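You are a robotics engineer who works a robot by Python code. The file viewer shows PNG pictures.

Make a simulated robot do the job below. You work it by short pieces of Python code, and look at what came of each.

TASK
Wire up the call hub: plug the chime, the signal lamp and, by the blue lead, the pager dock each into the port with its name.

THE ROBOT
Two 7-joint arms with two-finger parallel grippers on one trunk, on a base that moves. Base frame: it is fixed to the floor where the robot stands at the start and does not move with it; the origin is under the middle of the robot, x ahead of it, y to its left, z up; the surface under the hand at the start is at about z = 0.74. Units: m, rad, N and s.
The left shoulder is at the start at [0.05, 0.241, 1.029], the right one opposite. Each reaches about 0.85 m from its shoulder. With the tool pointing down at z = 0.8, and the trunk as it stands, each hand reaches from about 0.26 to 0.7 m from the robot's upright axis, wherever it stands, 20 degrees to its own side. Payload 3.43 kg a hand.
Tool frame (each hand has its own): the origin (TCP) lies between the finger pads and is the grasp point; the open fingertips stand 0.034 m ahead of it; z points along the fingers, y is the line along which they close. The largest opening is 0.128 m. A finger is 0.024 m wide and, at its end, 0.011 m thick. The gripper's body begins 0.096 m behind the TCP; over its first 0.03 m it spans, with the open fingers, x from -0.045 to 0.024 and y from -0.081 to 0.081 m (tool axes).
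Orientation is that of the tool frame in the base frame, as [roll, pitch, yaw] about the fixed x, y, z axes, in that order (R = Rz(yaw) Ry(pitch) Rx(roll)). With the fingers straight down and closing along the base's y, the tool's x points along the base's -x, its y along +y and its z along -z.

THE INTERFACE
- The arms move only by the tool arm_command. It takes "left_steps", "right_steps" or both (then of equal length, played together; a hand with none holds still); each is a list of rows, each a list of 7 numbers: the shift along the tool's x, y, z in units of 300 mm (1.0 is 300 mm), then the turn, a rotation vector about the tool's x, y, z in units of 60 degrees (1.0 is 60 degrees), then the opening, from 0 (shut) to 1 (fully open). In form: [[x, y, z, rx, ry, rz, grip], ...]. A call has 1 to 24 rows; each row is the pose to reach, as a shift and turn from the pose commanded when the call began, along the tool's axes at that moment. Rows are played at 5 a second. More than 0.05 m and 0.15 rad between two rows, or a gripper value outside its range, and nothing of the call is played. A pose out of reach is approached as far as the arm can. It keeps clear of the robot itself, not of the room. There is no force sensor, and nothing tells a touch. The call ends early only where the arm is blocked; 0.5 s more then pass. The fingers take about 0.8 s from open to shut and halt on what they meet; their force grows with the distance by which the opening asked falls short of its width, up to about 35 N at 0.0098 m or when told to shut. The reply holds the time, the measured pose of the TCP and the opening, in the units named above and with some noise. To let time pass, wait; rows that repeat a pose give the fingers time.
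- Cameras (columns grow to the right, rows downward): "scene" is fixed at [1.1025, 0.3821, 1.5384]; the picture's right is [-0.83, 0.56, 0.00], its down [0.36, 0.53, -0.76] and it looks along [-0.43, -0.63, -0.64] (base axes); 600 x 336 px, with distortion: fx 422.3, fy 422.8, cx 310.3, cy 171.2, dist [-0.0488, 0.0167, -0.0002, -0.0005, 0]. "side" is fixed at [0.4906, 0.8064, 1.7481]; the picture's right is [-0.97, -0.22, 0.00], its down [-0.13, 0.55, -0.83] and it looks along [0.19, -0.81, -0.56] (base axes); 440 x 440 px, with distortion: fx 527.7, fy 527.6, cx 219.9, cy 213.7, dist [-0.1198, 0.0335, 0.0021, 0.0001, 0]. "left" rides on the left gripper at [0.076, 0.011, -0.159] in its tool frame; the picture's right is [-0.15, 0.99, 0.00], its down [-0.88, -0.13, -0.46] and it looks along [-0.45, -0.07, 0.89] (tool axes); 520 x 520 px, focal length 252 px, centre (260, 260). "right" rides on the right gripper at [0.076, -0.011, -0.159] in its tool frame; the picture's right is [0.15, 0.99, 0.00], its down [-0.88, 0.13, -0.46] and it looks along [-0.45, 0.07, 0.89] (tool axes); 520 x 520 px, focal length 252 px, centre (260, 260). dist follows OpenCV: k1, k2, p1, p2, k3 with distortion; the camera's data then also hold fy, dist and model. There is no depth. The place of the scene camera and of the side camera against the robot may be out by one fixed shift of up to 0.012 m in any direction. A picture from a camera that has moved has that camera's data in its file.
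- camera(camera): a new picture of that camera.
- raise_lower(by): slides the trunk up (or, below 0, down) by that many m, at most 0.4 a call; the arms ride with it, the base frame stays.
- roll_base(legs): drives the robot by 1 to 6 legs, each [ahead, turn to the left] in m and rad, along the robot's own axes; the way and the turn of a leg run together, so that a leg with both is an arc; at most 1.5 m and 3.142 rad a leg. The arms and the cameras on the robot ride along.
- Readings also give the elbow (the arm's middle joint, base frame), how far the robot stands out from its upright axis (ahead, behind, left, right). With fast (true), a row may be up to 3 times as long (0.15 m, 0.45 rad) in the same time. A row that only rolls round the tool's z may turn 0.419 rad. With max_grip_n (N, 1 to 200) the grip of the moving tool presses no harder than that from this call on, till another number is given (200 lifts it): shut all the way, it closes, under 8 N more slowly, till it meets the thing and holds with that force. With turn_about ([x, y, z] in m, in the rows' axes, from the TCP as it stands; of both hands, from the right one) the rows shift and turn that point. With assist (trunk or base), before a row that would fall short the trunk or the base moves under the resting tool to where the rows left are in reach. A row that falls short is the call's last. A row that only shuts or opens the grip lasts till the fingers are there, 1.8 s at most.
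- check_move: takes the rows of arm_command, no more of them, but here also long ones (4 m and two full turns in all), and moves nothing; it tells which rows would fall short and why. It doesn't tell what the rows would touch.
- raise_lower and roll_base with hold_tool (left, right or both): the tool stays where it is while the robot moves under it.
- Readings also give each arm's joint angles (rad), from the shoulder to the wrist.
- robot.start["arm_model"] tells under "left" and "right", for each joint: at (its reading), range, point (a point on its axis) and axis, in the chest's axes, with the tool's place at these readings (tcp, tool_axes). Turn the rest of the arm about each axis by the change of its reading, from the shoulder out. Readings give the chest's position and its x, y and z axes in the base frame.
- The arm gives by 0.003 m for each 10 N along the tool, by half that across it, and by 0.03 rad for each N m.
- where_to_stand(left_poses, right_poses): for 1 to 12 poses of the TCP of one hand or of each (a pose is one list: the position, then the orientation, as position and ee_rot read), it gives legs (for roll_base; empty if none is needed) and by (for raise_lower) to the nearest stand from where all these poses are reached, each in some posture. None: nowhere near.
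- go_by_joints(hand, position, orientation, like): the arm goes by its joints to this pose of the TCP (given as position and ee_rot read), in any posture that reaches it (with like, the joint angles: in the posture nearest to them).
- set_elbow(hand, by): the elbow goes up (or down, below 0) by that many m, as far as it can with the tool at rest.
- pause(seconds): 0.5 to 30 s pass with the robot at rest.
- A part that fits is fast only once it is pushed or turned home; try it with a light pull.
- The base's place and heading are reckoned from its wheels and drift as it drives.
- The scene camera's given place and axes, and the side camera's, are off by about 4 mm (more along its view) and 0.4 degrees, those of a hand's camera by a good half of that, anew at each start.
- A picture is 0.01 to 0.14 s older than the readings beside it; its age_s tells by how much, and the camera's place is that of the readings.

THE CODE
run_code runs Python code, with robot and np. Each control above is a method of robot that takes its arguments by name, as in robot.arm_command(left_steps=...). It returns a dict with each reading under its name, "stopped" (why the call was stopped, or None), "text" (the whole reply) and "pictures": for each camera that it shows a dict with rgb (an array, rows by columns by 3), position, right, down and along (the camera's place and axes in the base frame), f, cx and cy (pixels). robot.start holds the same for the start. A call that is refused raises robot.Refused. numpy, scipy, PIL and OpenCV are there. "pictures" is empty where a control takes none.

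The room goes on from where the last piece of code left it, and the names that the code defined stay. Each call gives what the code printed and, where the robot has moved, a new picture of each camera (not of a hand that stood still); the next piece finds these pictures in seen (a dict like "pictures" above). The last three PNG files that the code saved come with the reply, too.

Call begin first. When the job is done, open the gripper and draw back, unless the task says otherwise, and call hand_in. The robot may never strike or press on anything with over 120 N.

Request:
begin()

```text
The code runs in /workdir/runs/start0.
time: 0.0
left_position: [0.3722, -0.0011, 1.1358]
left_ee_rot: [3.141, 0.0, -3.141]
left_gripper_width: 0.128
left_joint angles: [2.281, 0.094, -1.398, 1.176, 2.192, -2.011, 1.29]
left_elbow: [0.2821, 0.2501, 1.2359]
right_position: [0.3444, -0.2755, 1.12]
right_ee_rot: [3.14, 0.0, 3.141]
right_gripper_width: 0.128
right_joint angles: [2.651, 0.864, -1.906, 1.66, -0.826, 2.011, -2.293]
right_elbow: [0.1551, -0.4636, 1.2153]
trunk travel left (down, up): [-0.2, 0.201]
robot x, y, heading: [-0.0022, -0.0014, -0.0]
stands out: [0.417, 0.28, 0.316, 0.534]
chest position: [-0.0001, -0.0003, 1.0291]
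chest axes: [[1.0, 0.0, 0.0], [0.0, 1.0, 0.0], [0.0, 0.0, 1.0]]
at 0 s; pictures: scene, right, left, side
```

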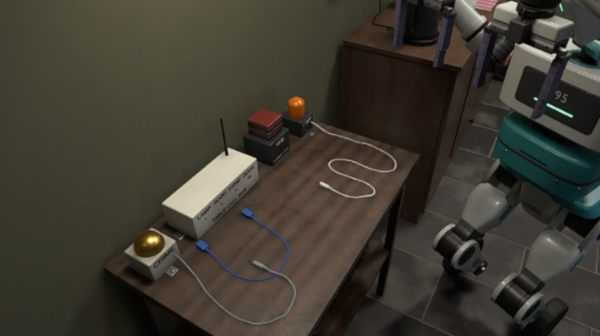

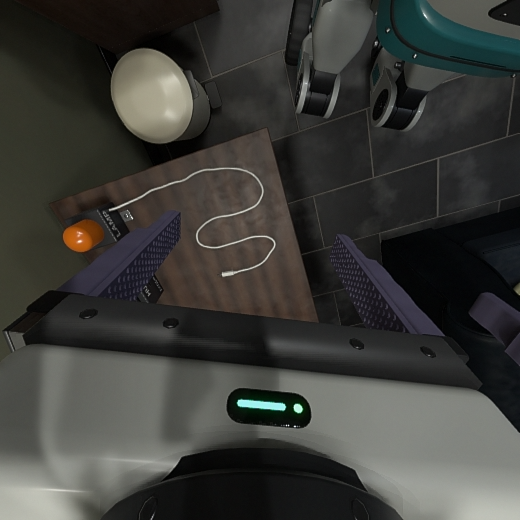

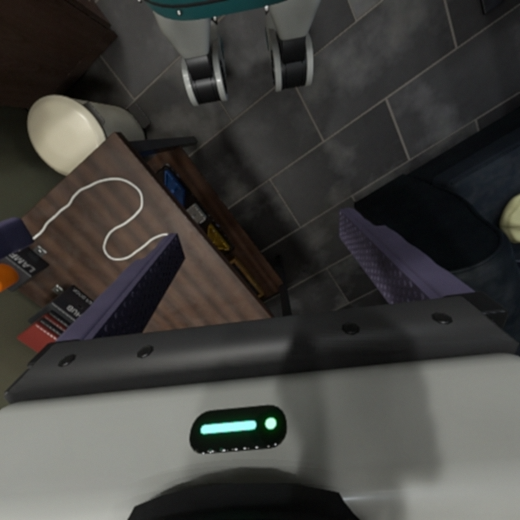

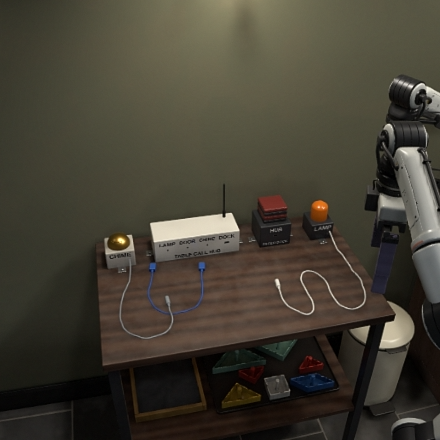

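```python
import numpy as np, cv2, json
from PIL import Image
print(robot.start.keys())
print(robot.start['text'])
print(robot.start['arm_model'])
for k,p in robot.start['pictures'].items():
    print(k,{a:(b if a!='rgb' else b.shape) for a,b in p.items()})
def crop(p,box,s,name):
    im=Image.fromarray(p['rgb'] if isinstance(p,dict) else p).crop(box)
    im=im.resize((int(im.width*s),int(im.height*s)),Image.LANCZOS); im.save(name)
P0=robot.start['pictures']
crop(P0['side'],(80,170,410,380),4,'a.png')
crop(P0['scene'],(90,80,430,336),4,'b.png')
print(dir(robot))
```

```text
dict_keys(['stopped', 'text', 'time', 'left_position', 'left_ee_rot', 'left_gripper_width', 'left_joint angles', 'left_elbow', 'right_position', 'right_ee_rot', 'right_gripper_width', 'right_joint angles', 'right_elbow', 'trunk travel left (down, up)', 'robot x, y, heading', 'stands out', 'chest position', 'chest axes', 'pictures', 'arm_model'])
time: 0.0
left_position: [0.3722, -0.0011, 1.1358]
left_ee_rot: [3.141, 0.0, -3.141]
left_gripper_width: 0.128
left_joint angles: [2.281, 0.094, -1.398, 1.176, 2.192, -2.011, 1.29]
left_elbow: [0.2821, 0.2501, 1.2359]
right_position: [0.3444, -0.2755, 1.12]
right_ee_rot: [3.14, 0.0, 3.141]
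right_gripper_width: 0.128
right_joint angles: [2.651, 0.864, -1.906, 1.66, -0.826, 2.011, -2.293]
right_elbow: [0.1551, -0.4636, 1.2153]
trunk travel left (down, up): [-0.2, 0.201]
robot x, y, heading: [-0.0022, -0.0014, -0.0]
stands out: [0.417, 0.28, 0.316, 0.534]
chest position: [-0.0001, -0.0003, 1.0291]
chest axes: [[1.0, 0.0, 0.0], [0.0, 1.0, 0.0], [0.0, 0.0, 1.0]]
{'left': {'at': [2.28202, 0.09355, -1.39871, 1.17688, 2.19178, -2.0101, 1.2898], 'range': [[-1.15192, 2.96706], [-0.40143, 2.56563], [-2.56563, 2.56563], [0.03491, 2.51327], [-2.86234, 2.86234], [-2.00713, 2.00713], [-3.00197, 3.00197]], 'point': [[0.05, 0.1767, 0.0], [0.05, 0.2411, 0.0], [0.1201, 0.2498, 0.0604], [0.283, 0.2505, 0.2053], [0.3213, 0.1763, 0.2566], [0.3724, -0.0012, 0.3432], [0.3725, -0.0012, 0.2882]], 'axis': [[0.0, -1.0, 0.0], [-0.6527, 0.0, 0.7576], [-0.7543, -0.0935, -0.6499], [0.6552, -0.1705, -0.7359], [-0.2507, 0.8699, -0.4248], [-0.9608, -0.2772, -0.0006], [-0.0004, -0.0007, 1.0]], 'slides': [False, False, False, False, False, False, False], 'tcp': [0.3725, -0.001, 0.1072], 'tool_axes': [[-1.0, 0.0001, -0.0004], [0.0001, 1.0, 0.0007], [0.0004, 0.0007, -1.0]]}, 'right': {'at': [2.65081, 0.86376, -1.90573, 1.65963, -0.82554, 2.00992, -2.29301], 'range': [[-1.15192, 2.96706], [-0.40143, 2.56563], [-2.56563, 2.56563], [0.03491, 2.51327], [-2.86234, 2.86234], [-2.00713, 2.00713], [-3.00197, 3.00197]], 'point': [[0.05, -0.1768, 0.0], [0.05, -0.2412, 0.0], [0.0785, -0.3119, 0.0533], [0.1575, -0.4646, 0.1872], [0.2222, -0.4135, 0.2403], [0.3443, -0.2751, 0.3272], [0.3443, -0.275, 0.2722]], 'axis': [[0.0, -1.0, 0.0], [0.882, 0.0, -0.4713], [0.3061, -0.7603, 0.5729], [-0.7152, 0.2135, 0.6655], [0.5987, 0.6785, 0.4257], [-0.7501, 0.6614, 0.0008], [-0.0002, 0.001, -1.0]], 'slides': [False, False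, False, False, False, False, False], 'tcp': [0.3442, -0.2748, 0.0912], 'tool_axes': [[-1.0, 0.0005, 0.0002], [0.0005, 1.0, 0.001], [-0.0002, 0.001, -1.0]]}}
scene {'position': array([1.1025, 0.3821, 1.5384]), 'right': array([-0.83  ,  0.5577,  0.    ]), 'down': array([ 0.3593,  0.5348, -0.7648]), 'along': array([-0.4265, -0.6348, -0.6443]), 'f': 422.3, 'cx': 310.3, 'cy': 171.2, 'fy': 422.8, 'dist': array([-0.0488,  0.0167, -0.0002, -0.0005,  0.    ]), 'model': 'radial', 'age_s': 0.028, 'rgb': (336, 600, 3)}
right {'position': array([ 0.2675, -0.2865,  1.279 ]), 'right': array([-1.448e-01,  9.895e-01,  8.000e-04]), 'down': array([0.8808, 0.1285, 0.4557]), 'along': array([ 0.4508,  0.0667, -0.8901]), 'f': 252.3, 'cx': 260.0, 'cy': 260.0, 'age_s': 0.05, 'rgb': (520, 520, 3)}
left {'position': array([0.2954, 0.0089, 1.2965]), 'right': array([0.1439, 0.9896, 0.002 ]), 'down': array([ 0.8813, -0.1291,  0.4545]), 'along': array([ 0.4501, -0.0636, -0.8907]), 'f': 252.3, 'cx': 260.0, 'cy': 260.0, 'age_s': 0.048, 'rgb': (520, 520, 3)}
side {'position': array([0.4906, 0.8064, 1.7481]), 'right': array([-0.9747, -0.2237,  0.    ]), 'down': array([-0.1253,  0.546 , -0.8283]), 'along': array([ 0.1853, -0.8073, -0.5603]), 'f': 527.7, 'cx': 219.9, 'cy': 213.7, 'fy': 527.6, 'dist': array([-1.198e-01,  3.350e-02,  2.100e-03,  1.000e-04,  0.000e+00]), 'model': 'radial', 'age_s': 0.055, 'rgb': (440, 440, 3)}
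['Refused', '__class__', '__delattr__', '__dict__', '__dir__', '__doc__', '__eq__', '__firstlineno__', '__format__', '__ge__', '__getattr__', '__getattribute__', '__getstate__', '__gt__', '__hash__', '__init__', '__init_subclass__', '__le__', '__lt__', '__module__', '__ne__', '__new__', '__reduce__', '__reduce_ex__', '__repr__', '__setattr__', '__sizeof__', '__static_attributes__', '__str__', '__subclasshook__', '__weakref__', '_answer', '_n', 'start']
at 0 s; pictures: a.png, b.png
```

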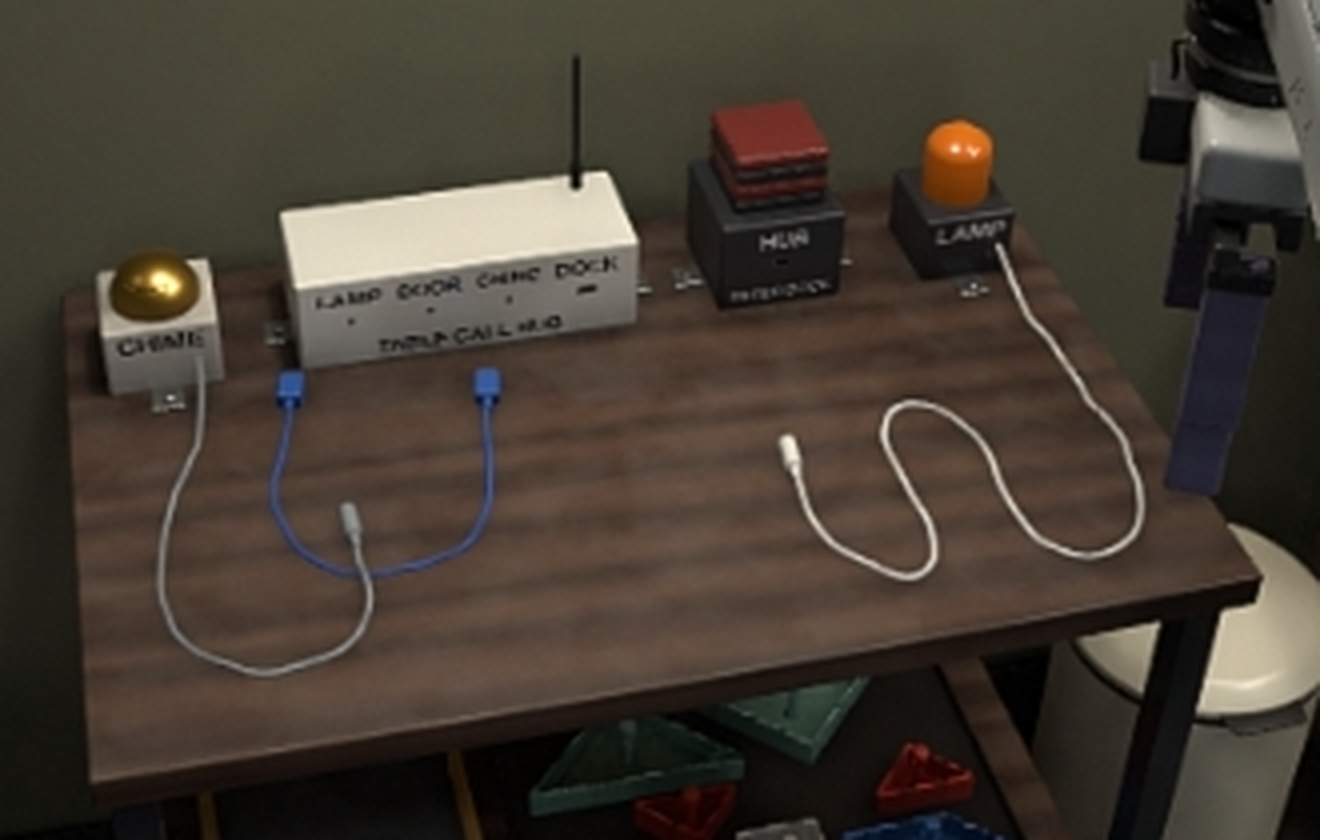

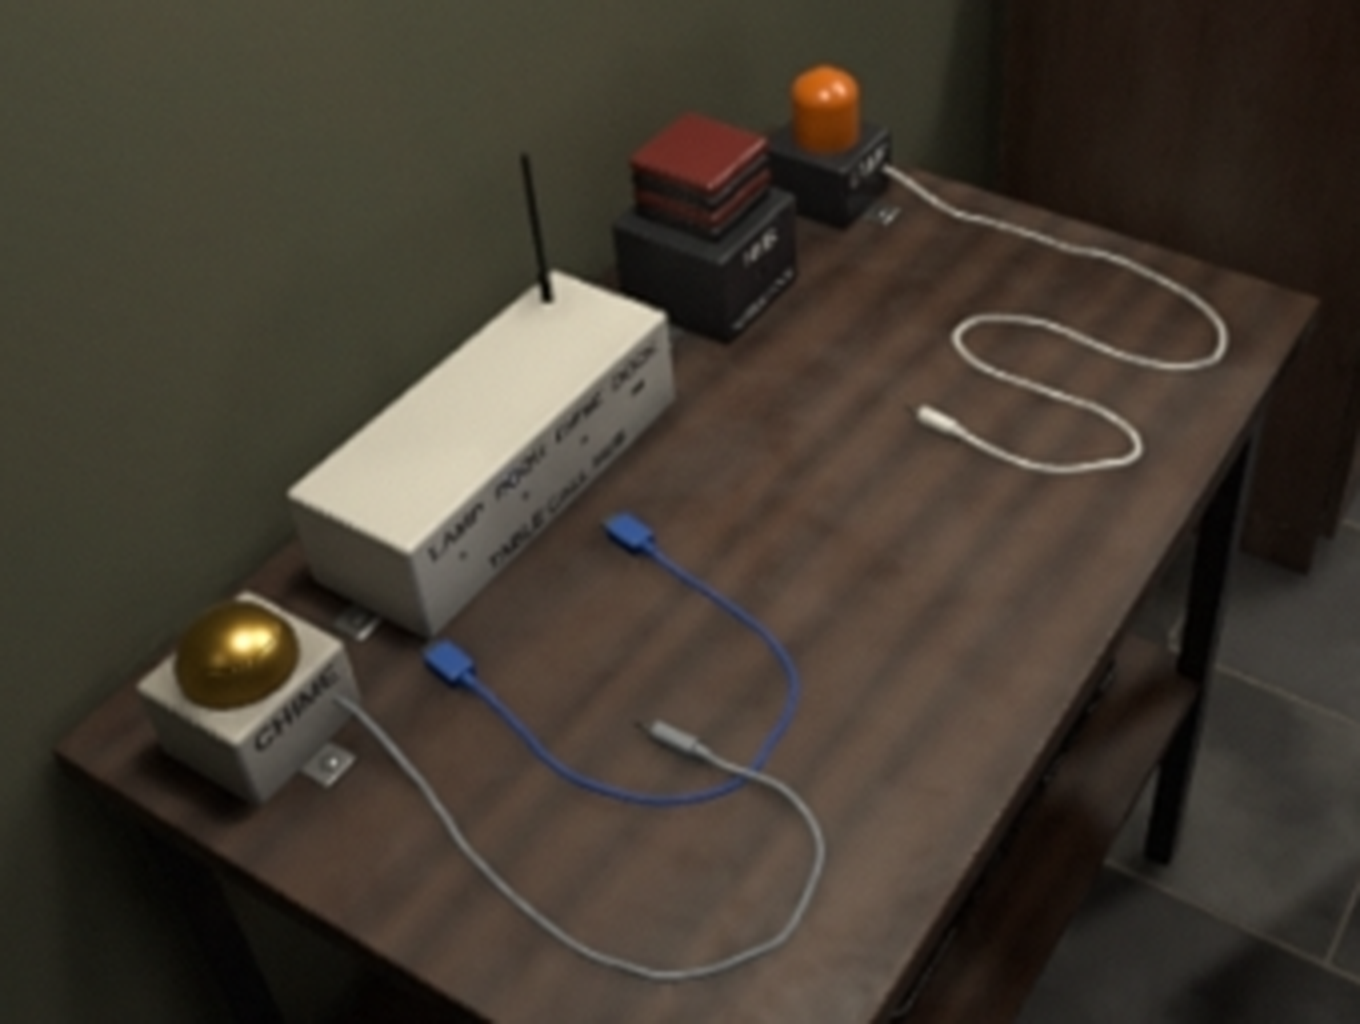

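```python
from scipy.spatial.transform import Rotation as Rot
from scipy.optimize import least_squares
np.set_printoptions(precision=4,suppress=True,linewidth=160)
def camR(p):
    M=np.array([p['right'],p['down'],p['along']],float).T
    U,S,Vt=np.linalg.svd(M); return U@Vt
def Kd(p):
    K=np.array([[p['f'],0,p['cx']],[0,p.get('fy',p['f']),p['cy']],[0,0,1.]])
    return K,np.array(p.get('dist',np.zeros(5)),float)
def ray(p,uv):
    K,d=Kd(p)
    x=cv2.undistortPoints(np.array([[uv]],float),K,d)[0,0]
    v=camR(p)@np.array([x[0],x[1],1.]); return np.array(p['position'],float),v/np.linalg.norm(v)
def proj(p,X):
    K,d=Kd(p); X=np.atleast_2d(np.array(X,float))
    Xc=(X-np.array(p['position']))@camR(p)
    return cv2.projectPoints(Xc,np.zeros(3),np.zeros(3),K,d)[0][:,0]
def onz(p,uv,z):
    o,v=ray(p,uv); return o+v*(z-o[2])/v[2]
def tri(obs):
    A=np.zeros((3,3));b=np.zeros(3);rs=[]
    for p,uv in obs:
        o,v=ray(p,uv);M=np.eye(3)-np.outer(v,v);A+=M;b+=M@o;rs.append((o,M))
    X=np.linalg.solve(A,b)
    return X,np.array([np.linalg.norm(M@(X-o)) for o,M in rs])
sd=lambda u,v:(80+u/4-.5,170+v/4-.5)
sc=lambda u,v:(90+u/4-.5,80+v/4-.5)
pts={'tab back left':((62,295),(55,752)),'tab front right':((1260,578),(1318,298)),
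'hub top FL':((297,287),(412,552)),'hub top FR':((638,240),(668,315)),'hub top BL':((281,212),(290,492)),'hub top BR':((607,172),(555,270)),
'hub bot FL':((303,365),(430,637)),'hub bot FR':((636,320),(675,398)),
'LAMP':((351,322),(463,555)),'DOOR':((430,311),(525,496)),'CHIME':((509,299),(585,440)),'DOCK':((587,289),(638,388)),
'ant':((577,56),(524,156)),'blueL':((291,385),(449,661)),'blueR':((487,381),(628,530)),'grey':((350,520),(675,738)),'white':((789,452),(938,420)),
'dock top FL':((722,228),(718,257)),'dock top FR':((845,213),(795,197)),'dock bot FL':((722,307),(727,337)),'lamp lead':((999,246),(886,168)),'chime lead':((200,358),(338,699))}
for k,(a,b) in pts.items():
    print(k,*tri([(P0['side'],sd(*a)),(P0['scene'],sc(*b))]))
print('tab front left',onz(P0['side'],sd(90,785),0.74))
print('tab back right',onz(P0['side'],sd(990,180),0.74))
```

```text
tab back left [ 1.1679 -0.3831  0.7461] [0.0032 0.0032]
tab front right [ 0.2581 -0.2771  0.7469] [0.002 0.002]
hub top FL [ 0.9505 -0.3372  0.8259] [0.0022 0.0022]
hub top FR [ 0.7209 -0.4492  0.8264] [0.002 0.002]
hub top BL [ 0.9935 -0.426   0.8252] [0.0018 0.0018]
hub top BR [ 0.7629 -0.5385  0.8245] [0.0003 0.0003]
hub bot FL [ 0.9524 -0.3393  0.7508] [0.0026 0.0026]
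hub bot FR [ 0.7213 -0.4512  0.7497] [0.0016 0.0016]
LAMP [ 0.9173 -0.3555  0.7867] [0.0013 0.0013]
DOOR [ 0.8639 -0.3813  0.7869] [0.0012 0.0012]
CHIME [ 0.8095 -0.4055  0.7891] [0.0015 0.0015]
DOCK [ 0.7559 -0.4335  0.7875] [0.0009 0.0009]
ant [ 0.7817 -0.5121  0.9419] [0.0013 0.0013]
blueL [ 0.9513 -0.3101  0.7558] [0.0022 0.0022]
blueR [ 0.812  -0.3465  0.7569] [0.0017 0.0017]
grey [ 0.8659 -0.1842  0.7557] [0.0017 0.0017]
white [ 0.585  -0.3202  0.7566] [0.0005 0.0005]
dock top FL [ 0.6622 -0.4824  0.8272] [0.001 0.001]
dock top FR [ 0.5743 -0.5225  0.8247] [0.0012 0.0012]
dock bot FL [ 0.6591 -0.4839  0.7517] [0.0012 0.0012]
lamp lead [ 0.4545 -0.5783  0.7746] [0.0003 0.0003]
chime lead [ 1.0189 -0.305   0.7724] [0.0025 0.0025]
tab front left [0.9551 0.0561 0.74  ]
tab back right [ 0.4661 -0.7237  0.74  ]
at 0 s; pictures: none, as the robot has not moved
```

```python
def ortho(p,z,xr,yr,res):
    xs=np.arange(xr[1],xr[0],-res); ys=np.arange(yr[1],yr[0],-res)
    X,Y=np.meshgrid(xs,ys,indexing='ij')
    Pw=np.stack([X,Y,np.full_like(X,z)],-1).reshape(-1,3)
    Xc=(Pw-p['position'])@camR(p)
    uv=proj(p,Pw).reshape(X.shape+(2,)).astype(np.float32)
    uv[(Xc[:,2]<0.01).reshape(X.shape)]=-10
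    im=cv2.remap(p['rgb'],uv[...,0],uv[...,1],cv2.INTER_CUBIC)
    im=(255*(im/255.)**0.6).astype(np.uint8)
    for x in np.arange(np.ceil(xr[0]*5)/5,xr[1],0.2):
        r=int((xr[1]-x)/res); cv2.line(im,(0,r),(im.shape[1],r),(255,255,0),1); cv2.putText(im,'%.1f'%x,(2,r-2),0,0.45,(255,255,0),1)
    for y in np.arange(np.ceil(yr[0]*5)/5,yr[1],0.2):
        c=int((yr[1]-y)/res); cv2.line(im,(c,0),(c,im.shape[0]),(255,255,0),1); cv2.putText(im,'%.1f'%y,(c+2,12),0,0.45,(255,255,0),1)
    return im
Image.fromarray(ortho(P0['left'],0,(-0.4,1.6),(-1.0,1.6),0.0025)).save('a.png')
Image.fromarray(ortho(P0['scene'],0,(-0.8,1.0),(-1.2,0.6),0.0025)).save('b.png')
for a,b,c in [((205,80),(315,95),(458,248)),((292,60),(398,105),(517,296))]:
    print(tri([(P0['left'],a),(P0['right'],b),(P0['scene'],c)]))
```

```text
(array([ 0.1395, -0.1301,  0.375 ]), array([0.0043, 0.0101, 0.0096]))
(array([0.1322, 0.1235, 0.3801]), array([0.0078, 0.0057, 0.0029]))
at 0 s; pictures: a.png, b.png
```

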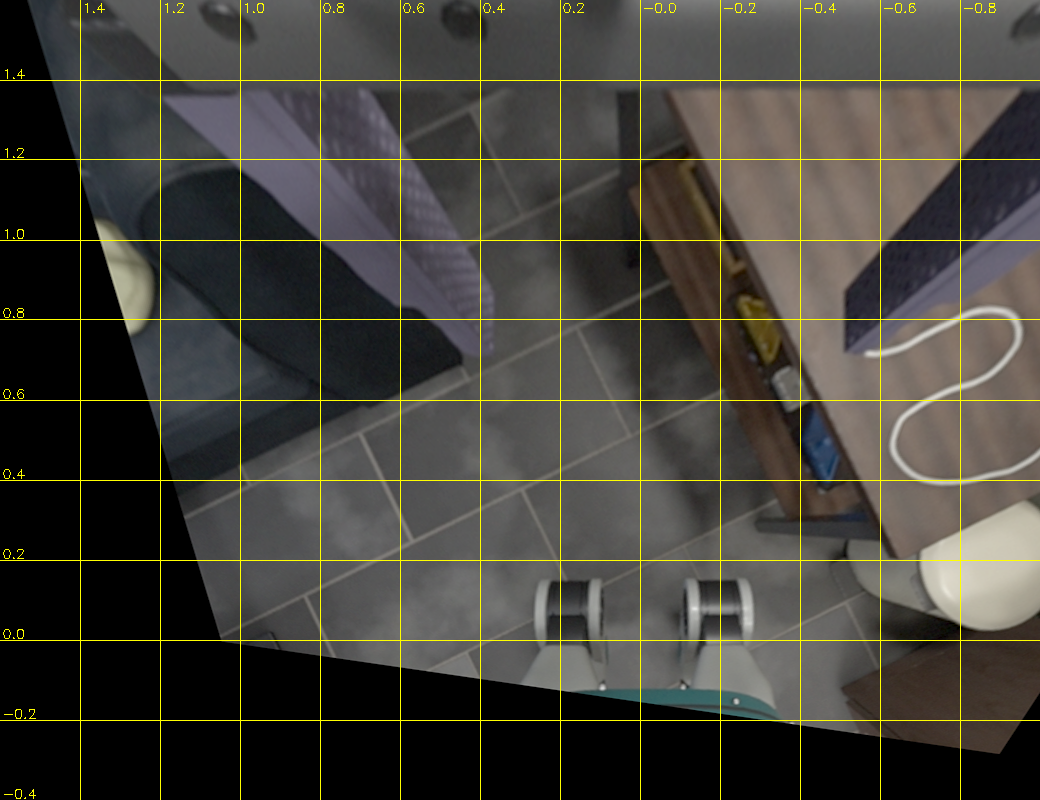

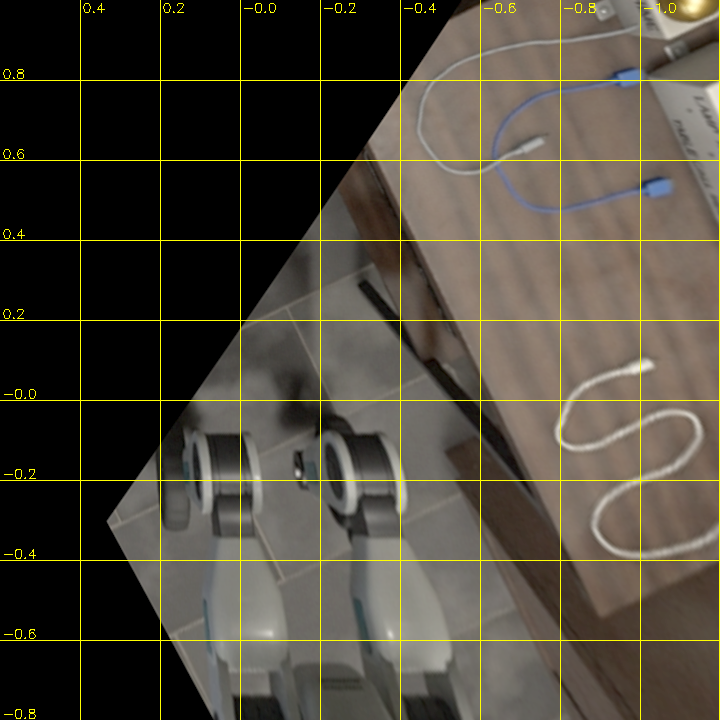

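```python
r=robot.roll_base(legs=[[0,0.403],[0.51,0]])
print(r['text'])
```

```text
time: 4.3
left_position: [0.8053, 0.3353, 1.1364]
left_ee_rot: [3.141, -0.001, -2.744]
left_gripper_width: 0.128
left_joint angles: [2.281, 0.094, -1.398, 1.18, 2.192, -2.011, 1.292]
left_elbow: [0.6252, 0.5334, 1.2321]
right_position: [0.8847, 0.0715, 1.1199]
right_ee_rot: [-3.141, -0.001, -2.746]
right_gripper_width: 0.128
right_joint angles: [2.649, 0.864, -1.904, 1.66, -0.826, 2.011, -2.293]
right_elbow: [0.7856, -0.1747, 1.2174]
trunk travel left (down, up): [-0.2, 0.201]
robot x, y, heading: [0.4624, 0.1934, 0.398]
stands out: [0.417, 0.28, 0.317, 0.535]
chest position: [0.4608, 0.1932, 1.0293]
chest axes: [[0.9223, 0.3866, 0.0002], [-0.3866, 0.9223, 0.0], [-0.0002, -0.0001, 1.0]]
at 4 s; pictures: scene, right, left, side
```

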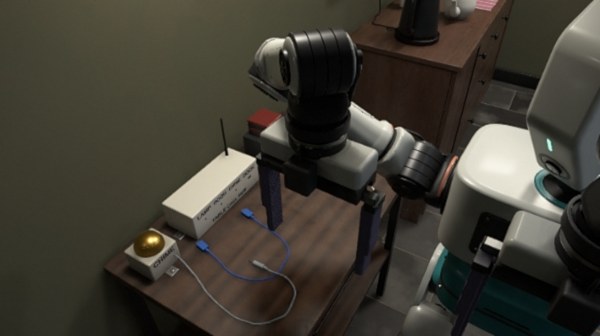

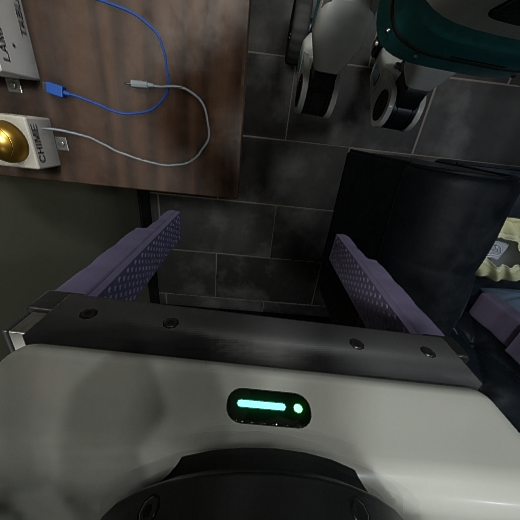

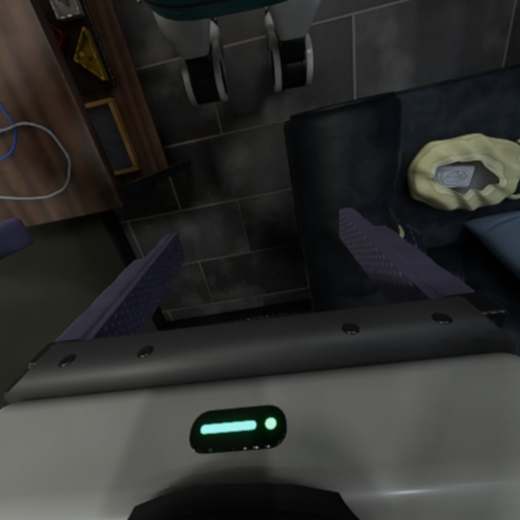

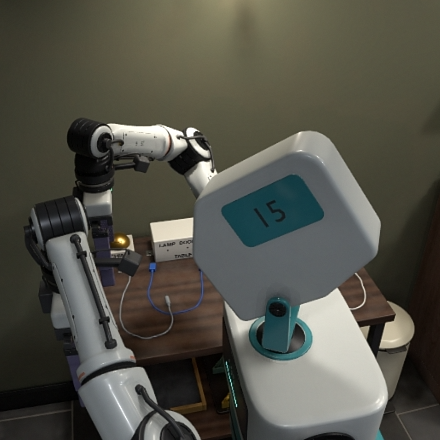

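```python
X,e=tri([(seen['left'],(287,121)),(seen['right'],(409,166))]);print(X,e, np.linalg.norm(X[:2]-[0.4624,0.1934]))
print(onz(seen['right'],(348,150),0))
S1=dict(seen)
r=robot.roll_base(legs=[[0,-1.515]])
print(r['text'])
```

```text
[0.6962 0.3717 0.6414] [0.0036 0.0036] 0.29402709978798763
[0.6749 0.4219 0.    ]
time: 8.4
left_position: [0.6329, -0.137, 1.1356]
left_ee_rot: [3.14, 0.001, 2.054]
left_gripper_width: 0.128
left_joint angles: [2.281, 0.096, -1.396, 1.182, 2.192, -2.011, 1.293]
left_elbow: [0.8154, 0.0592, 1.2338]
right_position: [0.3777, -0.2384, 1.1202]
right_ee_rot: [3.138, -0.001, 2.052]
right_gripper_width: 0.128
right_joint angles: [2.649, 0.866, -1.902, 1.662, -0.827, 2.011, -2.292]
right_elbow: [0.1212, -0.1604, 1.2149]
trunk travel left (down, up): [-0.2, 0.201]
robot x, y, heading: [0.4615, 0.1919, -1.092]
stands out: [0.417, 0.28, 0.317, 0.534]
chest position: [0.4611, 0.1932, 1.0293]
chest axes: [[0.4634, -0.8861, 0.0], [0.8861, 0.4634, -0.0002], [0.0002, 0.0001, 1.0]]
at 8 s; pictures: scene, right, left, side
```

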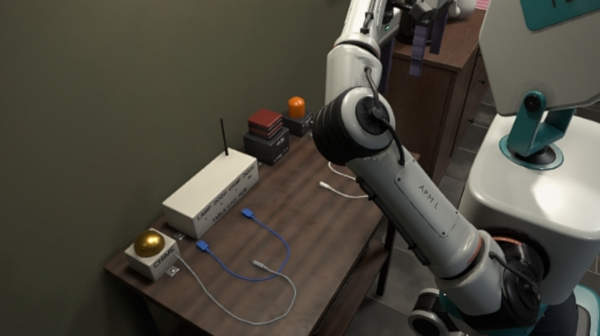

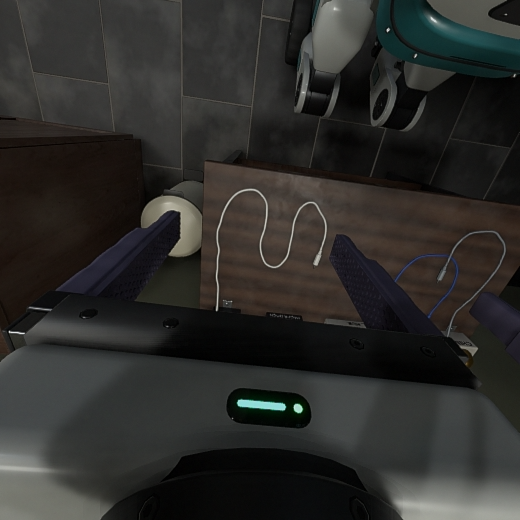

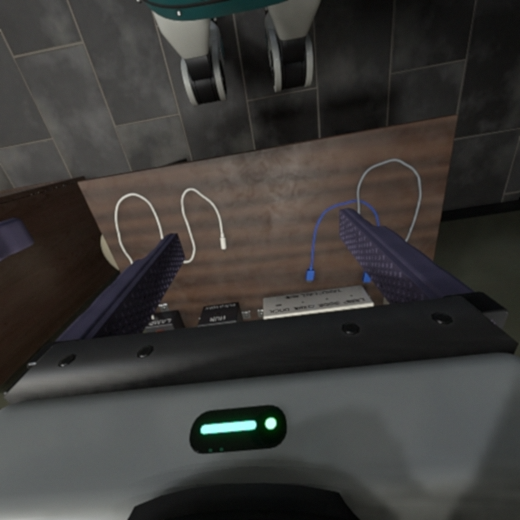

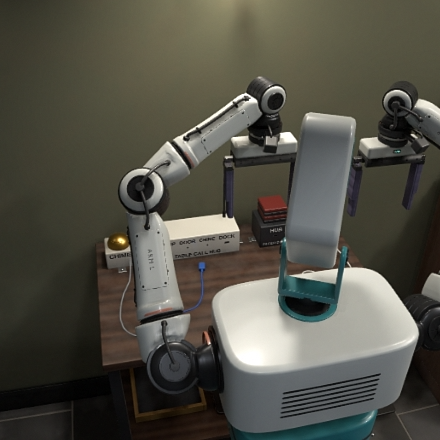

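```python
r=robot.roll_base(legs=[[0.065,-0.02]])
print(r['text'])
LAST=r
# table frame: origin at hub face centre (z as base), f = into the hub, l = left
TH=np.radians(-64.0); TO=np.array([0.836,-0.394,0.])
TR=Rot.from_euler('z',TH).as_matrix()
def T2B(p): return TO+np.array(p,float)@TR.T
def B2T(p): return (np.array(p,float)-TO)@TR
def pose(r,h):
    return B2T(r[h+'_position']), TR.T@Rot.from_euler('xyz',r[h+'_ee_rot']).as_matrix()
RD=np.diag([-1.,1,-1])
def ori(pitch=0,yaw=0,roll=0):
    # pitch>0: fingers lean toward +f ; yaw about z ; roll about the heading axis
    return Rot.from_euler('z',yaw,degrees=True).as_matrix()@Rot.from_euler('x',roll,degrees=True).as_matrix()@Rot.from_euler('y',-pitch,degrees=True).as_matrix()@RD
def angs(R):
    M=R@RD.T
    y,rl,p=Rot.from_matrix(M).as_euler('ZXY',degrees=True)
    return np.array([-p,y,rl])
for h in ('left','right'):
    p,R=pose(r,h); print(h,p,angs(R))
print(B2T(r['chest position']))
a=robot.camera(camera='left'); print(a['text']); print(a.keys())
```

```text
time: 9.7
left_position: [0.6566, -0.199, 1.1354]
left_ee_rot: [3.14, -0.002, 2.034]
left_gripper_width: 0.128
left_joint angles: [2.281, 0.096, -1.396, 1.182, 2.192, -2.011, 1.293]
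left_elbow: [0.8412, -0.0053, 1.237]
right_position: [0.3982, -0.2948, 1.1195]
right_ee_rot: [-3.141, -0.002, 2.034]
right_gripper_width: 0.128
right_joint angles: [2.649, 0.866, -1.902, 1.662, -0.827, 2.011, -2.292]
right_elbow: [0.1426, -0.2153, 1.2146]
trunk travel left (down, up): [-0.2, 0.201]
robot x, y, heading: [0.4929, 0.1348, -1.11]
stands out: [0.417, 0.28, 0.317, 0.535]
chest position: [0.4899, 0.1351, 1.0279]
chest axes: [[0.447, -0.8945, -0.0004], [0.8945, 0.447, 0.0], [0.0001, -0.0004, 1.0]]
left [-0.2539 -0.0758  1.1354] [-0.1146  0.5394  0.0913]
right [-0.2811 -0.35    1.1195] [-0.1146  0.5397 -0.034 ]
[-0.6273 -0.0791  1.0279]
taken
dict_keys(['stopped', 'text', 'taken', 'pictures'])
at 10 s; pictures: scene, right, left, side
```

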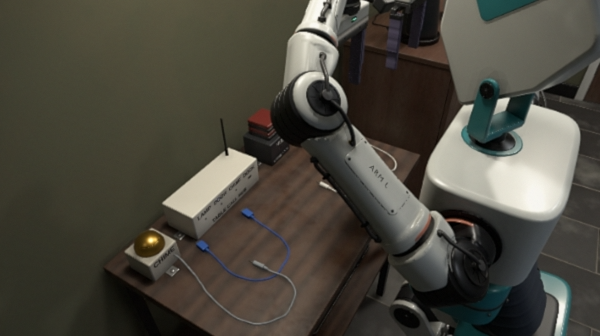

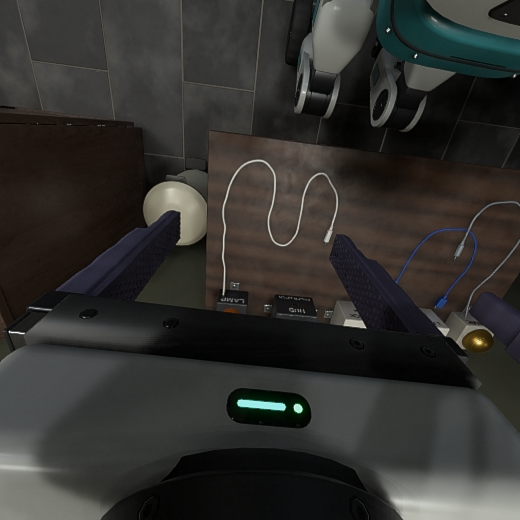

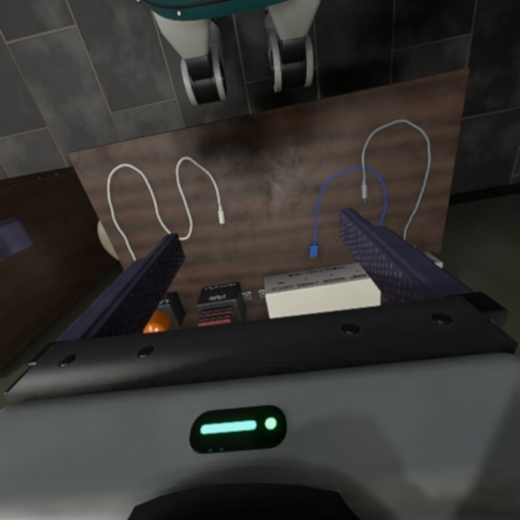

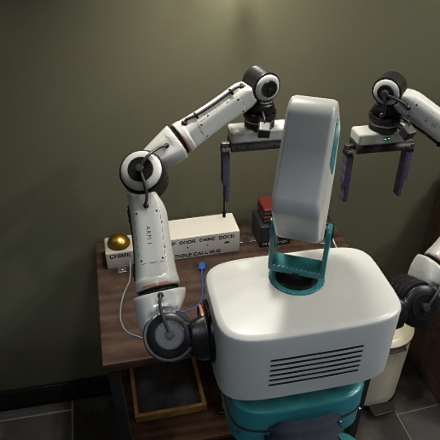

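```python
CMD={}; GR={'left':1.0,'right':1.0}
def meas(n=1):
    global LAST
    ps={'left':[],'right':[]};Rs={'left':[],'right':[]}
    for i in range(n):
        LAST=robot.pause(seconds=0.5)
        for h in ps:
            p,R=pose(LAST,h);ps[h].append(p);Rs[h].append(R)
    return {h:(np.mean(ps[h],0),Rot.from_matrix(np.array(Rs[h])).mean().as_matrix()) for h in ps},{h:np.std(ps[h],0) for h in ps}
m,s=meas(8); print(s)
CMD.update(m)
def rows_for(h,way,step,astep):
    p0,R0=CMD[h]; pa,Ra=p0,R0; ga=GR[h]; rows=[]
    for (p,R,g,nn) in way:
        p=np.array(p,float)
        rv=Rot.from_matrix(Ra.T@R).as_rotvec()
        n=nn or int(max(1,np.ceil(np.linalg.norm(p-pa)/step-1e-9),np.ceil(np.linalg.norm(rv)/astep-1e-9)))
        for i in range(1,n+1):
            t=i/n; pi=pa+(p-pa)*t; Ri=Ra@Rot.from_rotvec(rv*t).as_matrix()
            rows.append((pi,Ri,ga+(g-ga)*t))
        pa,Ra,ga=p,R,g
    return rows
def enc(h,rows):
    p0,R0=CMD[h]
    return [[float(x) for x in list(R0.T@(p-p0)/0.3)+list(Rot.from_matrix(R0.T@R).as_rotvec()/np.radians(60))+[np.clip(g,0,1)]] for p,R,g in rows]
def status(r=None,hs=('left','right')):
    r=r or LAST
    for h in hs:
        p,R=pose(r,h)
        print(' ',h,'p',p,'ang',angs(R).round(1),'dev mm',((p-CMD[h][0])*1000).round(1),'devdeg',np.degrees(Rot.from_matrix(R@CMD[h][1].T).as_rotvec()).round(2),'w',r[h+'_gripper_width'])
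def play(rw,quiet=False,**kw):
    global LAST
    n=max(len(v) for v in rw.values())
    for h in rw: rw[h]=rw[h]+[rw[h][-1]]*(n-len(rw[h]))
    for i in range(0,n,24):
        args={h+'_steps':enc(h,rw[h][i:i+24]) for h in rw}
        r=robot.arm_command(**args,**kw); LAST=r
        for h in rw:
            p,R,g=rw[h][i:i+24][-1]; CMD[h]=(p,R); GR[h]=g
        if r['stopped']:
            print('STOPPED',r['stopped']); print(r['text']); status(r); raise RuntimeError('stopped')
    if not quiet: status(r,list(rw))
    return r
def mv(h,p=None,R=None,g=None,step=0.025,astep=0.08,n=None,quiet=False,**kw):
    p=CMD[h][0] if p is None else p; R=CMD[h][1] if R is None else R; g=GR[h] if g is None else g
    return play({h:rows_for(h,[(p,R,g,n)],step,astep)},quiet=quiet,**kw)
def chk(h,p,R,step=0.05,astep=0.15):
    rw=rows_for(h,[(p,R,GR[h],None)],step,astep)
    if len(rw)>24: rw=rows_for(h,[(p,R,GR[h],24)],step,astep)
    r=robot.check_move(**{h+'_steps':enc(h,rw)}); print(r['text']); return r
chk('left',[-0.10,0.07,0.90],ori(25)); chk('right',[-0.10,-0.24,0.90],ori(25))
```

```text
{'left': array([0., 0., 0.]), 'right': array([0., 0., 0.])}
every row is in reach
every row is in reach
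at 14 s; pictures: scene, side
```

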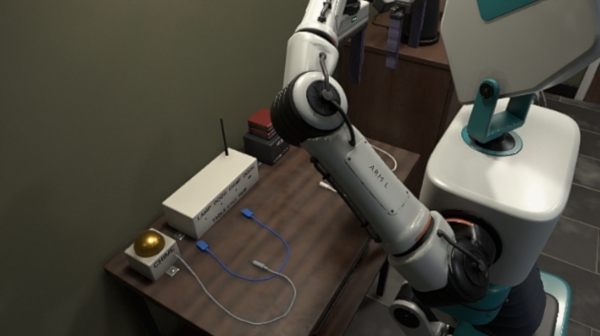

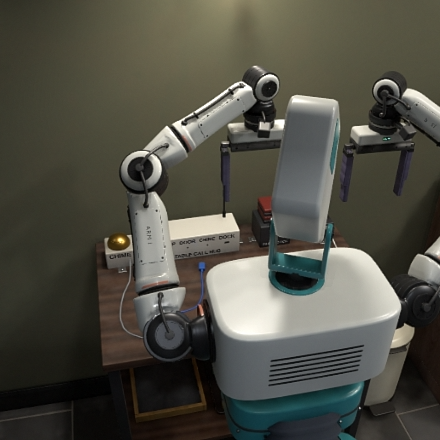

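```python
r=play({'left':rows_for('left',[([-0.10,0.07,0.90],ori(25),1,14)],1,1),'right':rows_for('right',[([-0.10,-0.22,0.90],ori(25),1,14)],1,1)})
print(r['text']); print(r['pictures'].keys())
```

```text
left p [-0.1003  0.0701  0.9003] ang [24.8 -0.1  0.1] dev mm [-0.3  0.1  0.3] devdeg [ 0.08  0.19 -0.05] w 0.128
  right p [-0.0998 -0.2199  0.8994] ang [24.9  0.1  0.1] dev mm [ 0.2  0.1 -0.6] devdeg [0.08 0.08 0.12] w 0.128
time: 17.0
left_position: [0.855, -0.2731, 0.9003]
left_ee_rot: [3.14, 0.433, 2.023]
left_gripper_width: 0.128
left_joint angles: [1.998, 0.639, -1.826, 1.845, 1.497, -1.321, 1.206]
left_elbow: [0.9898, 0.0594, 1.1313]
right_position: [0.5946, -0.4007, 0.8994]
right_ee_rot: [3.14, 0.435, 2.026]
right_gripper_width: 0.128
right_joint angles: [2.196, 0.578, -2.077, 1.854, -1.522, 1.147, -1.909]
right_elbow: [0.2574, -0.2837, 1.1784]
left joints allow a turn about the tool's z of: [4.189, -1.745]
right joints allow a turn about the tool's z of: [5.061, -1.047]
trunk travel left (down, up): [-0.2, 0.201]
robot x, y, heading: [0.4931, 0.1344, -1.112]
stands out: [0.554, 0.28, 0.475, 0.465]
chest position: [0.4897, 0.1352, 1.0282]
chest axes: [[0.4469, -0.8946, 0.0003], [0.8946, 0.4469, 0.0002], [-0.0004, 0.0002, 1.0]]
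dict_keys([])
at 17 s; pictures: scene, right, left, side
```

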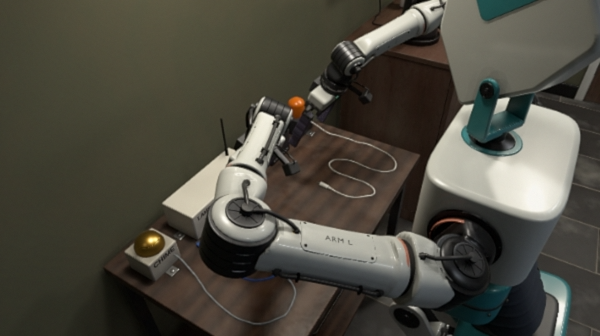

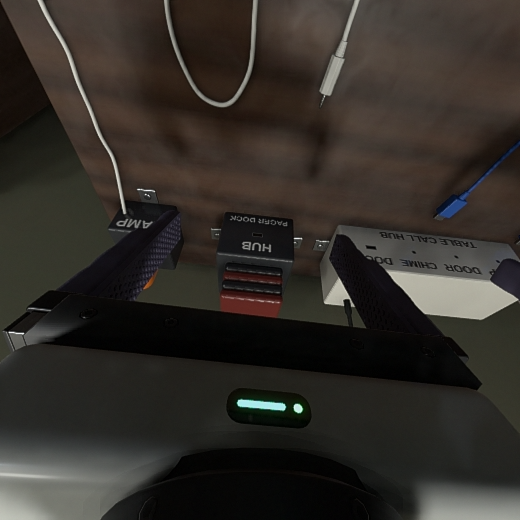

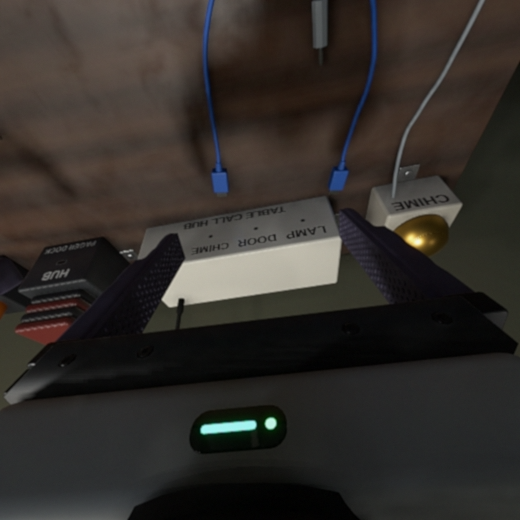

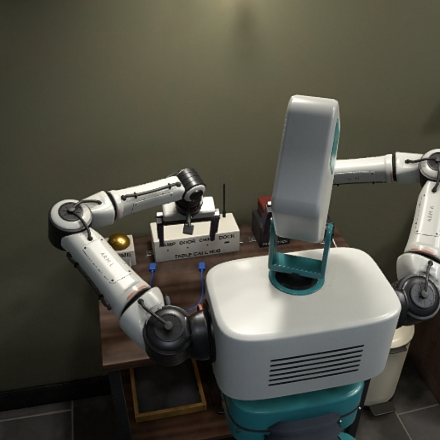

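```python
SN={}
def snap(h,name=None,n=4):
    ps=[robot.camera(camera=h)['pictures'][h] for i in range(n)]
    p=dict(ps[-1]); p['img']=np.mean([q['rgb'].astype(np.float32) for q in ps],0); p['rgb']=p['img'].round().astype(np.uint8)
    p['position']=B2T(p['position'])
    for k in ('right','down','along'): p[k]=np.array(p[k])@TR
    p['h']=h
    if h in CMD: p['meas']=pose(LAST,h); p['cmd']=CMD[h]; p['w']=LAST[h+'_gripper_width']
    p['all']={k:(pose(LAST,k),CMD[k]) for k in CMD}
    p['noise']=float(np.std(ps[0]['rgb'].astype(float)-ps[-1]['rgb']))
    if name: SN[name]=p
    return p
def zoom(p,c,half=40,s=10,gam=0.7,rot=False,marks=None,grid=True,gain=1.0):
    if np.isscalar(half): half=(half,half)
    u0=int(round(c[0]))-half[0]; v0=int(round(c[1]))-half[1]
    W,H=2*half[0]*s,2*half[1]*s
    M=np.array([[1/s,0,u0+0.5/s-0.5],[0,1/s,v0+0.5/s-0.5]])
    src=p['img'] if 'img' in p else p['rgb'].astype(np.float32)
    im=cv2.warpAffine(src,M,(W,H),flags=cv2.INTER_CUBIC|cv2.WARP_INVERSE_MAP)
    im=(255*np.clip(gain*im/255.,0,1)**gam).astype(np.uint8)
    if marks is not None:
        for (u,v) in np.atleast_2d(marks):
            x,y=int(round((u-u0+0.5)*s-.5)),int(round((v-v0+0.5)*s-.5)); cv2.drawMarker(im,(x,y),(255,0,0),cv2.MARKER_CROSS,9,1)
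    if grid:
        st=10 if s>=4 else 20
        for u in range((u0//st+1)*st,u0+2*half[0],st):
            x=int((u-u0+0.5)*s); cv2.line(im,(x,0),(x,6),(255,255,0),1); cv2.putText(im,str(u),(x-13,18),0,0.4,(255,255,0),1)
        for v in range((v0//st+1)*st,v0+2*half[1],st):
            y=int((v-v0+0.5)*s); cv2.line(im,(0,y),(6,y),(255,255,0),1); cv2.putText(im,str(v),(8,y+4),0,0.4,(255,255,0),1)
    return im
def save(ims,name='a.png',cols=None):
    if isinstance(ims,np.ndarray): ims=[ims]
    cols=cols or len(ims)
    H=max(i.shape[0] for i in ims)+4; W=max(i.shape[1] for i in ims)+4
    rows=(len(ims)+cols-1)//cols
    out=np.zeros((rows*H,cols*W,3),np.uint8)
    for k,i in enumerate(ims): out[k//cols*H:k//cols*H+i.shape[0],k%cols*W:k%cols*W+i.shape[1]]=i
    Image.fromarray(out).save(name)
a=snap('left','L1'); b=snap('right','R1'); print(a['noise'],b['noise'])
for p in (a,b):
    pm,Rm=p['meas']; print(Rm.T@(p['position']-pm)); print(Rm.T@camR(p))
save([zoom(b,(260,240),(45,30),7),zoom(b,(335,85),(45,30),7),zoom(b,(440,215),(45,30),7),zoom(b,(400,250),(45,30),7)],'a.png',2)
save([zoom(a,(275,205),(85,45),7)],'b.png')
```

```text
1.9124381210049872 2.151787919447929
[ 0.0766  0.0108 -0.1609]
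[[-0.1465 -0.8808 -0.4502]
 [ 0.9892 -0.1298 -0.068 ]
 [ 0.0014 -0.4553  0.8903]]
[ 0.0754 -0.011  -0.1589]
[[ 0.1461 -0.8813 -0.4495]
 [ 0.9893  0.1308  0.065 ]
 [ 0.0015 -0.4541  0.8909]]
at 17 s; pictures: a.png, b.png
```

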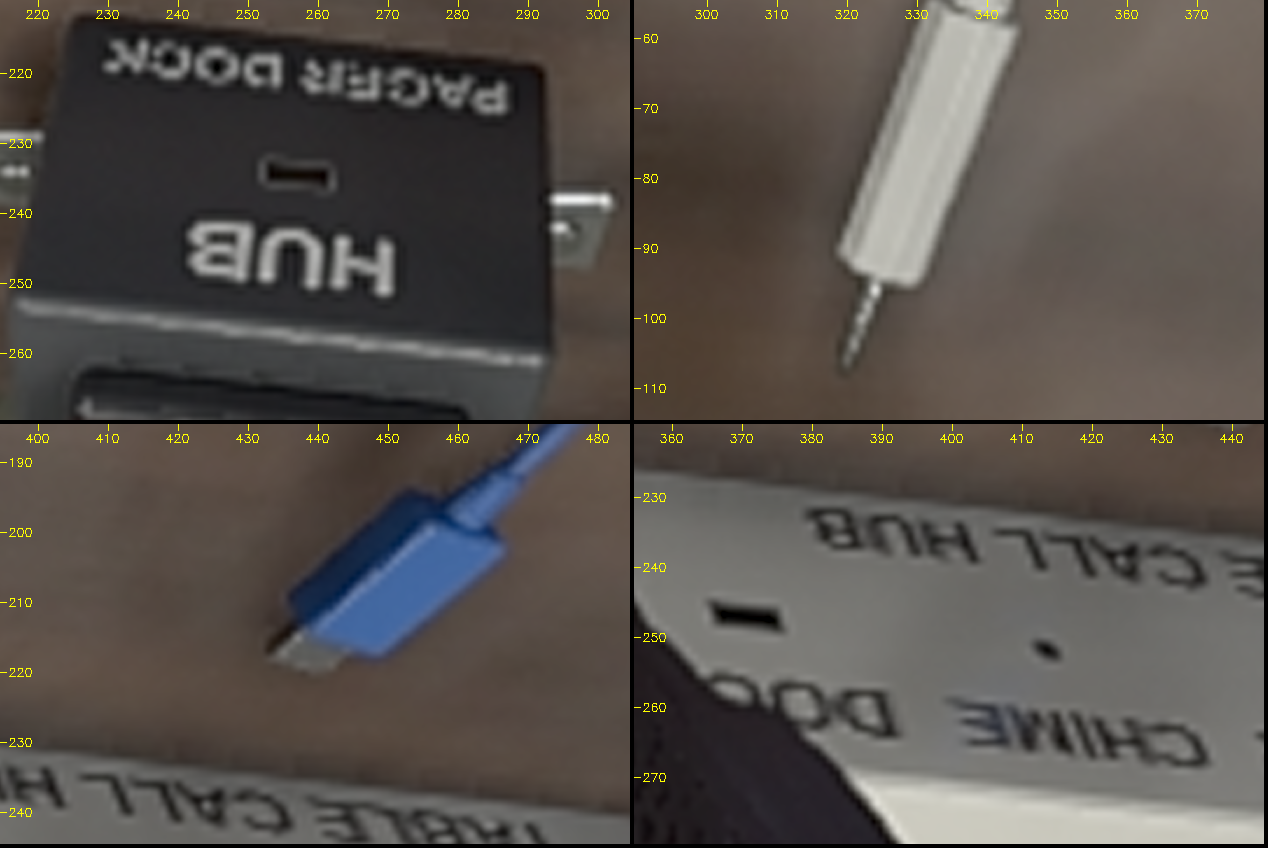

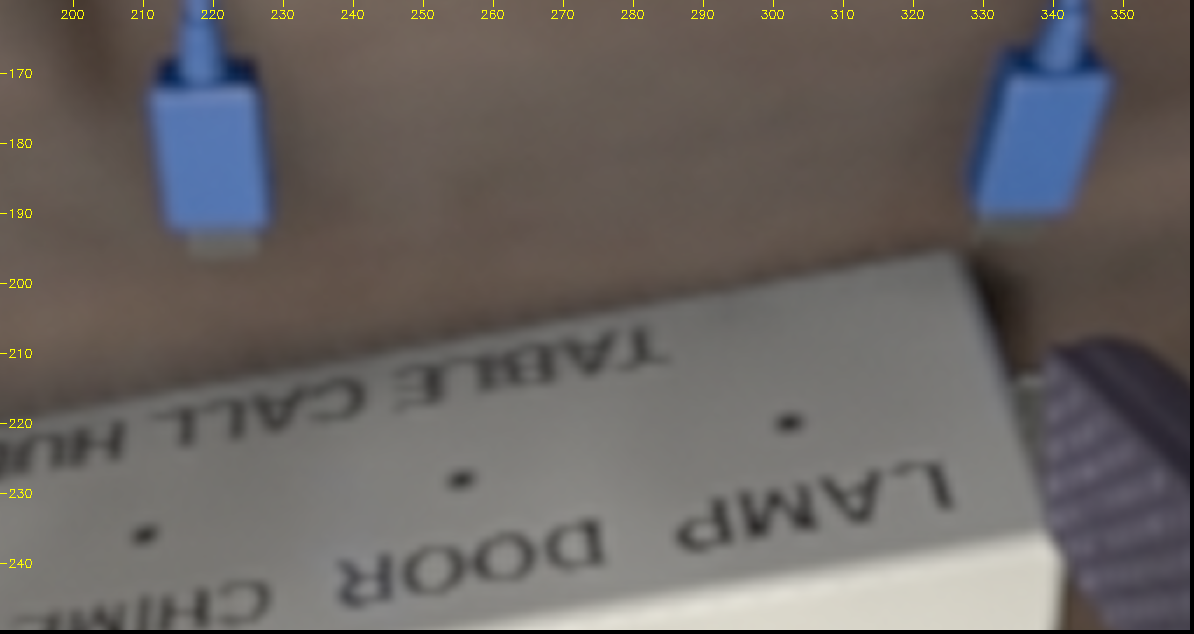

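```python
PARK={'left':([-0.20,0.24,0.97],ori(20)),'right':([-0.20,-0.36,0.97],ori(20))}
mv('left',*PARK['left'])
views=[([-0.08,-0.15,0.86],ori(25)),([-0.07,-0.06,0.84],ori(40)),([-0.07,0.0,0.86],ori(25,25)),([-0.12,-0.02,0.86],ori(35,0)),([-0.07,-0.10,0.88],ori(15,20)),([-0.08,-0.17,0.85],ori(40,25)),([-0.07,-0.24,0.85],ori(30,-10))]
for i,(p,R) in enumerate(views):
    mv('right',p,R); robot.pause(seconds=0.5); s=snap('right','Rc%d'%i)
    pm,Rm=s['meas']; pc,Rc=s['cmd']; print('   cam in meas',Rm.T@(s['position']-pm),'in cmd',Rc.T@(s['position']-pc), LAST['chest position'])
save([SN['Rc%d'%i]['rgb'][:340] for i in range(len(views))],'a.png',3)
```

```text
left p [-0.2006  0.24    0.9713] ang [20.5 -0.1 -0. ] dev mm [-0.6  0.   1.3] devdeg [-0.03 -0.51 -0.1 ] w 0.128
  right p [-0.078  -0.1497  0.8593] ang [24.9  0.1  0.1] dev mm [ 2.   0.3 -0.7] devdeg [0.08 0.08 0.12] w 0.128
   cam in meas [ 0.0776 -0.0127 -0.1601] in cmd [ 0.0759 -0.0129 -0.1587] [0.4898, 0.1351, 1.0278]
  right p [-0.0684 -0.0579  0.8415] ang [40.  -0.1 -0. ] dev mm [1.6 2.1 1.5] devdeg [-0.03  0.01 -0.11] w 0.128
   cam in meas [ 0.077  -0.0134 -0.1592] in cmd [ 0.0748 -0.011  -0.1594] [0.4899, 0.135, 1.028]
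  right p [-0.0707 -0.0012  0.8605] ang [25.  25.1  0. ] dev mm [-0.7 -1.2  0.5] devdeg [ 0.04 -0.02  0.08] w 0.128
   cam in meas [ 0.0746 -0.0112 -0.1579] in cmd [ 0.0756 -0.0123 -0.1588] [0.4899, 0.1351, 1.028]
  right p [-0.1188 -0.0189  0.8608] ang [35.  -0.3  0.2] dev mm [1.2 1.1 0.8] devdeg [ 0.22 -0.01 -0.28] w 0.128
   cam in meas [ 0.0763 -0.0131 -0.1585] in cmd [ 0.075  -0.0116 -0.1585] [0.4899, 0.135, 1.0283]
  right p [-0.0695 -0.1008  0.8801] ang [14.9 20.2 -0. ] dev mm [ 0.5 -0.8  0.1] devdeg [-0.07  0.09  0.18] w 0.128
   cam in meas [ 0.0762 -0.0118 -0.1562] in cmd [ 0.0757 -0.013  -0.1564] [0.49, 0.1351, 1.0283]
  right p [-0.0781 -0.1697  0.85  ] ang [40.4 24.8 -0.2] dev mm [1.9 0.3 0. ] devdeg [-0.02 -0.44 -0.16] w 0.128
   cam in meas [ 0.076  -0.0114 -0.1602] in cmd [ 0.0757 -0.0112 -0.1586] [0.4898, 0.1345, 1.0271]
  right p [-0.069  -0.2402  0.8496] ang [ 30.1 -10.    0.1] dev mm [ 1.  -0.2 -0.4] devdeg [ 0.11 -0.1   0.01] w 0.128
   cam in meas [ 0.0766 -0.0113 -0.1589] in cmd [ 0.0761 -0.0115 -0.1579] [0.4902, 0.1359, 1.0284]
at 34 s; pictures: scene, right, left, side, a.png
```

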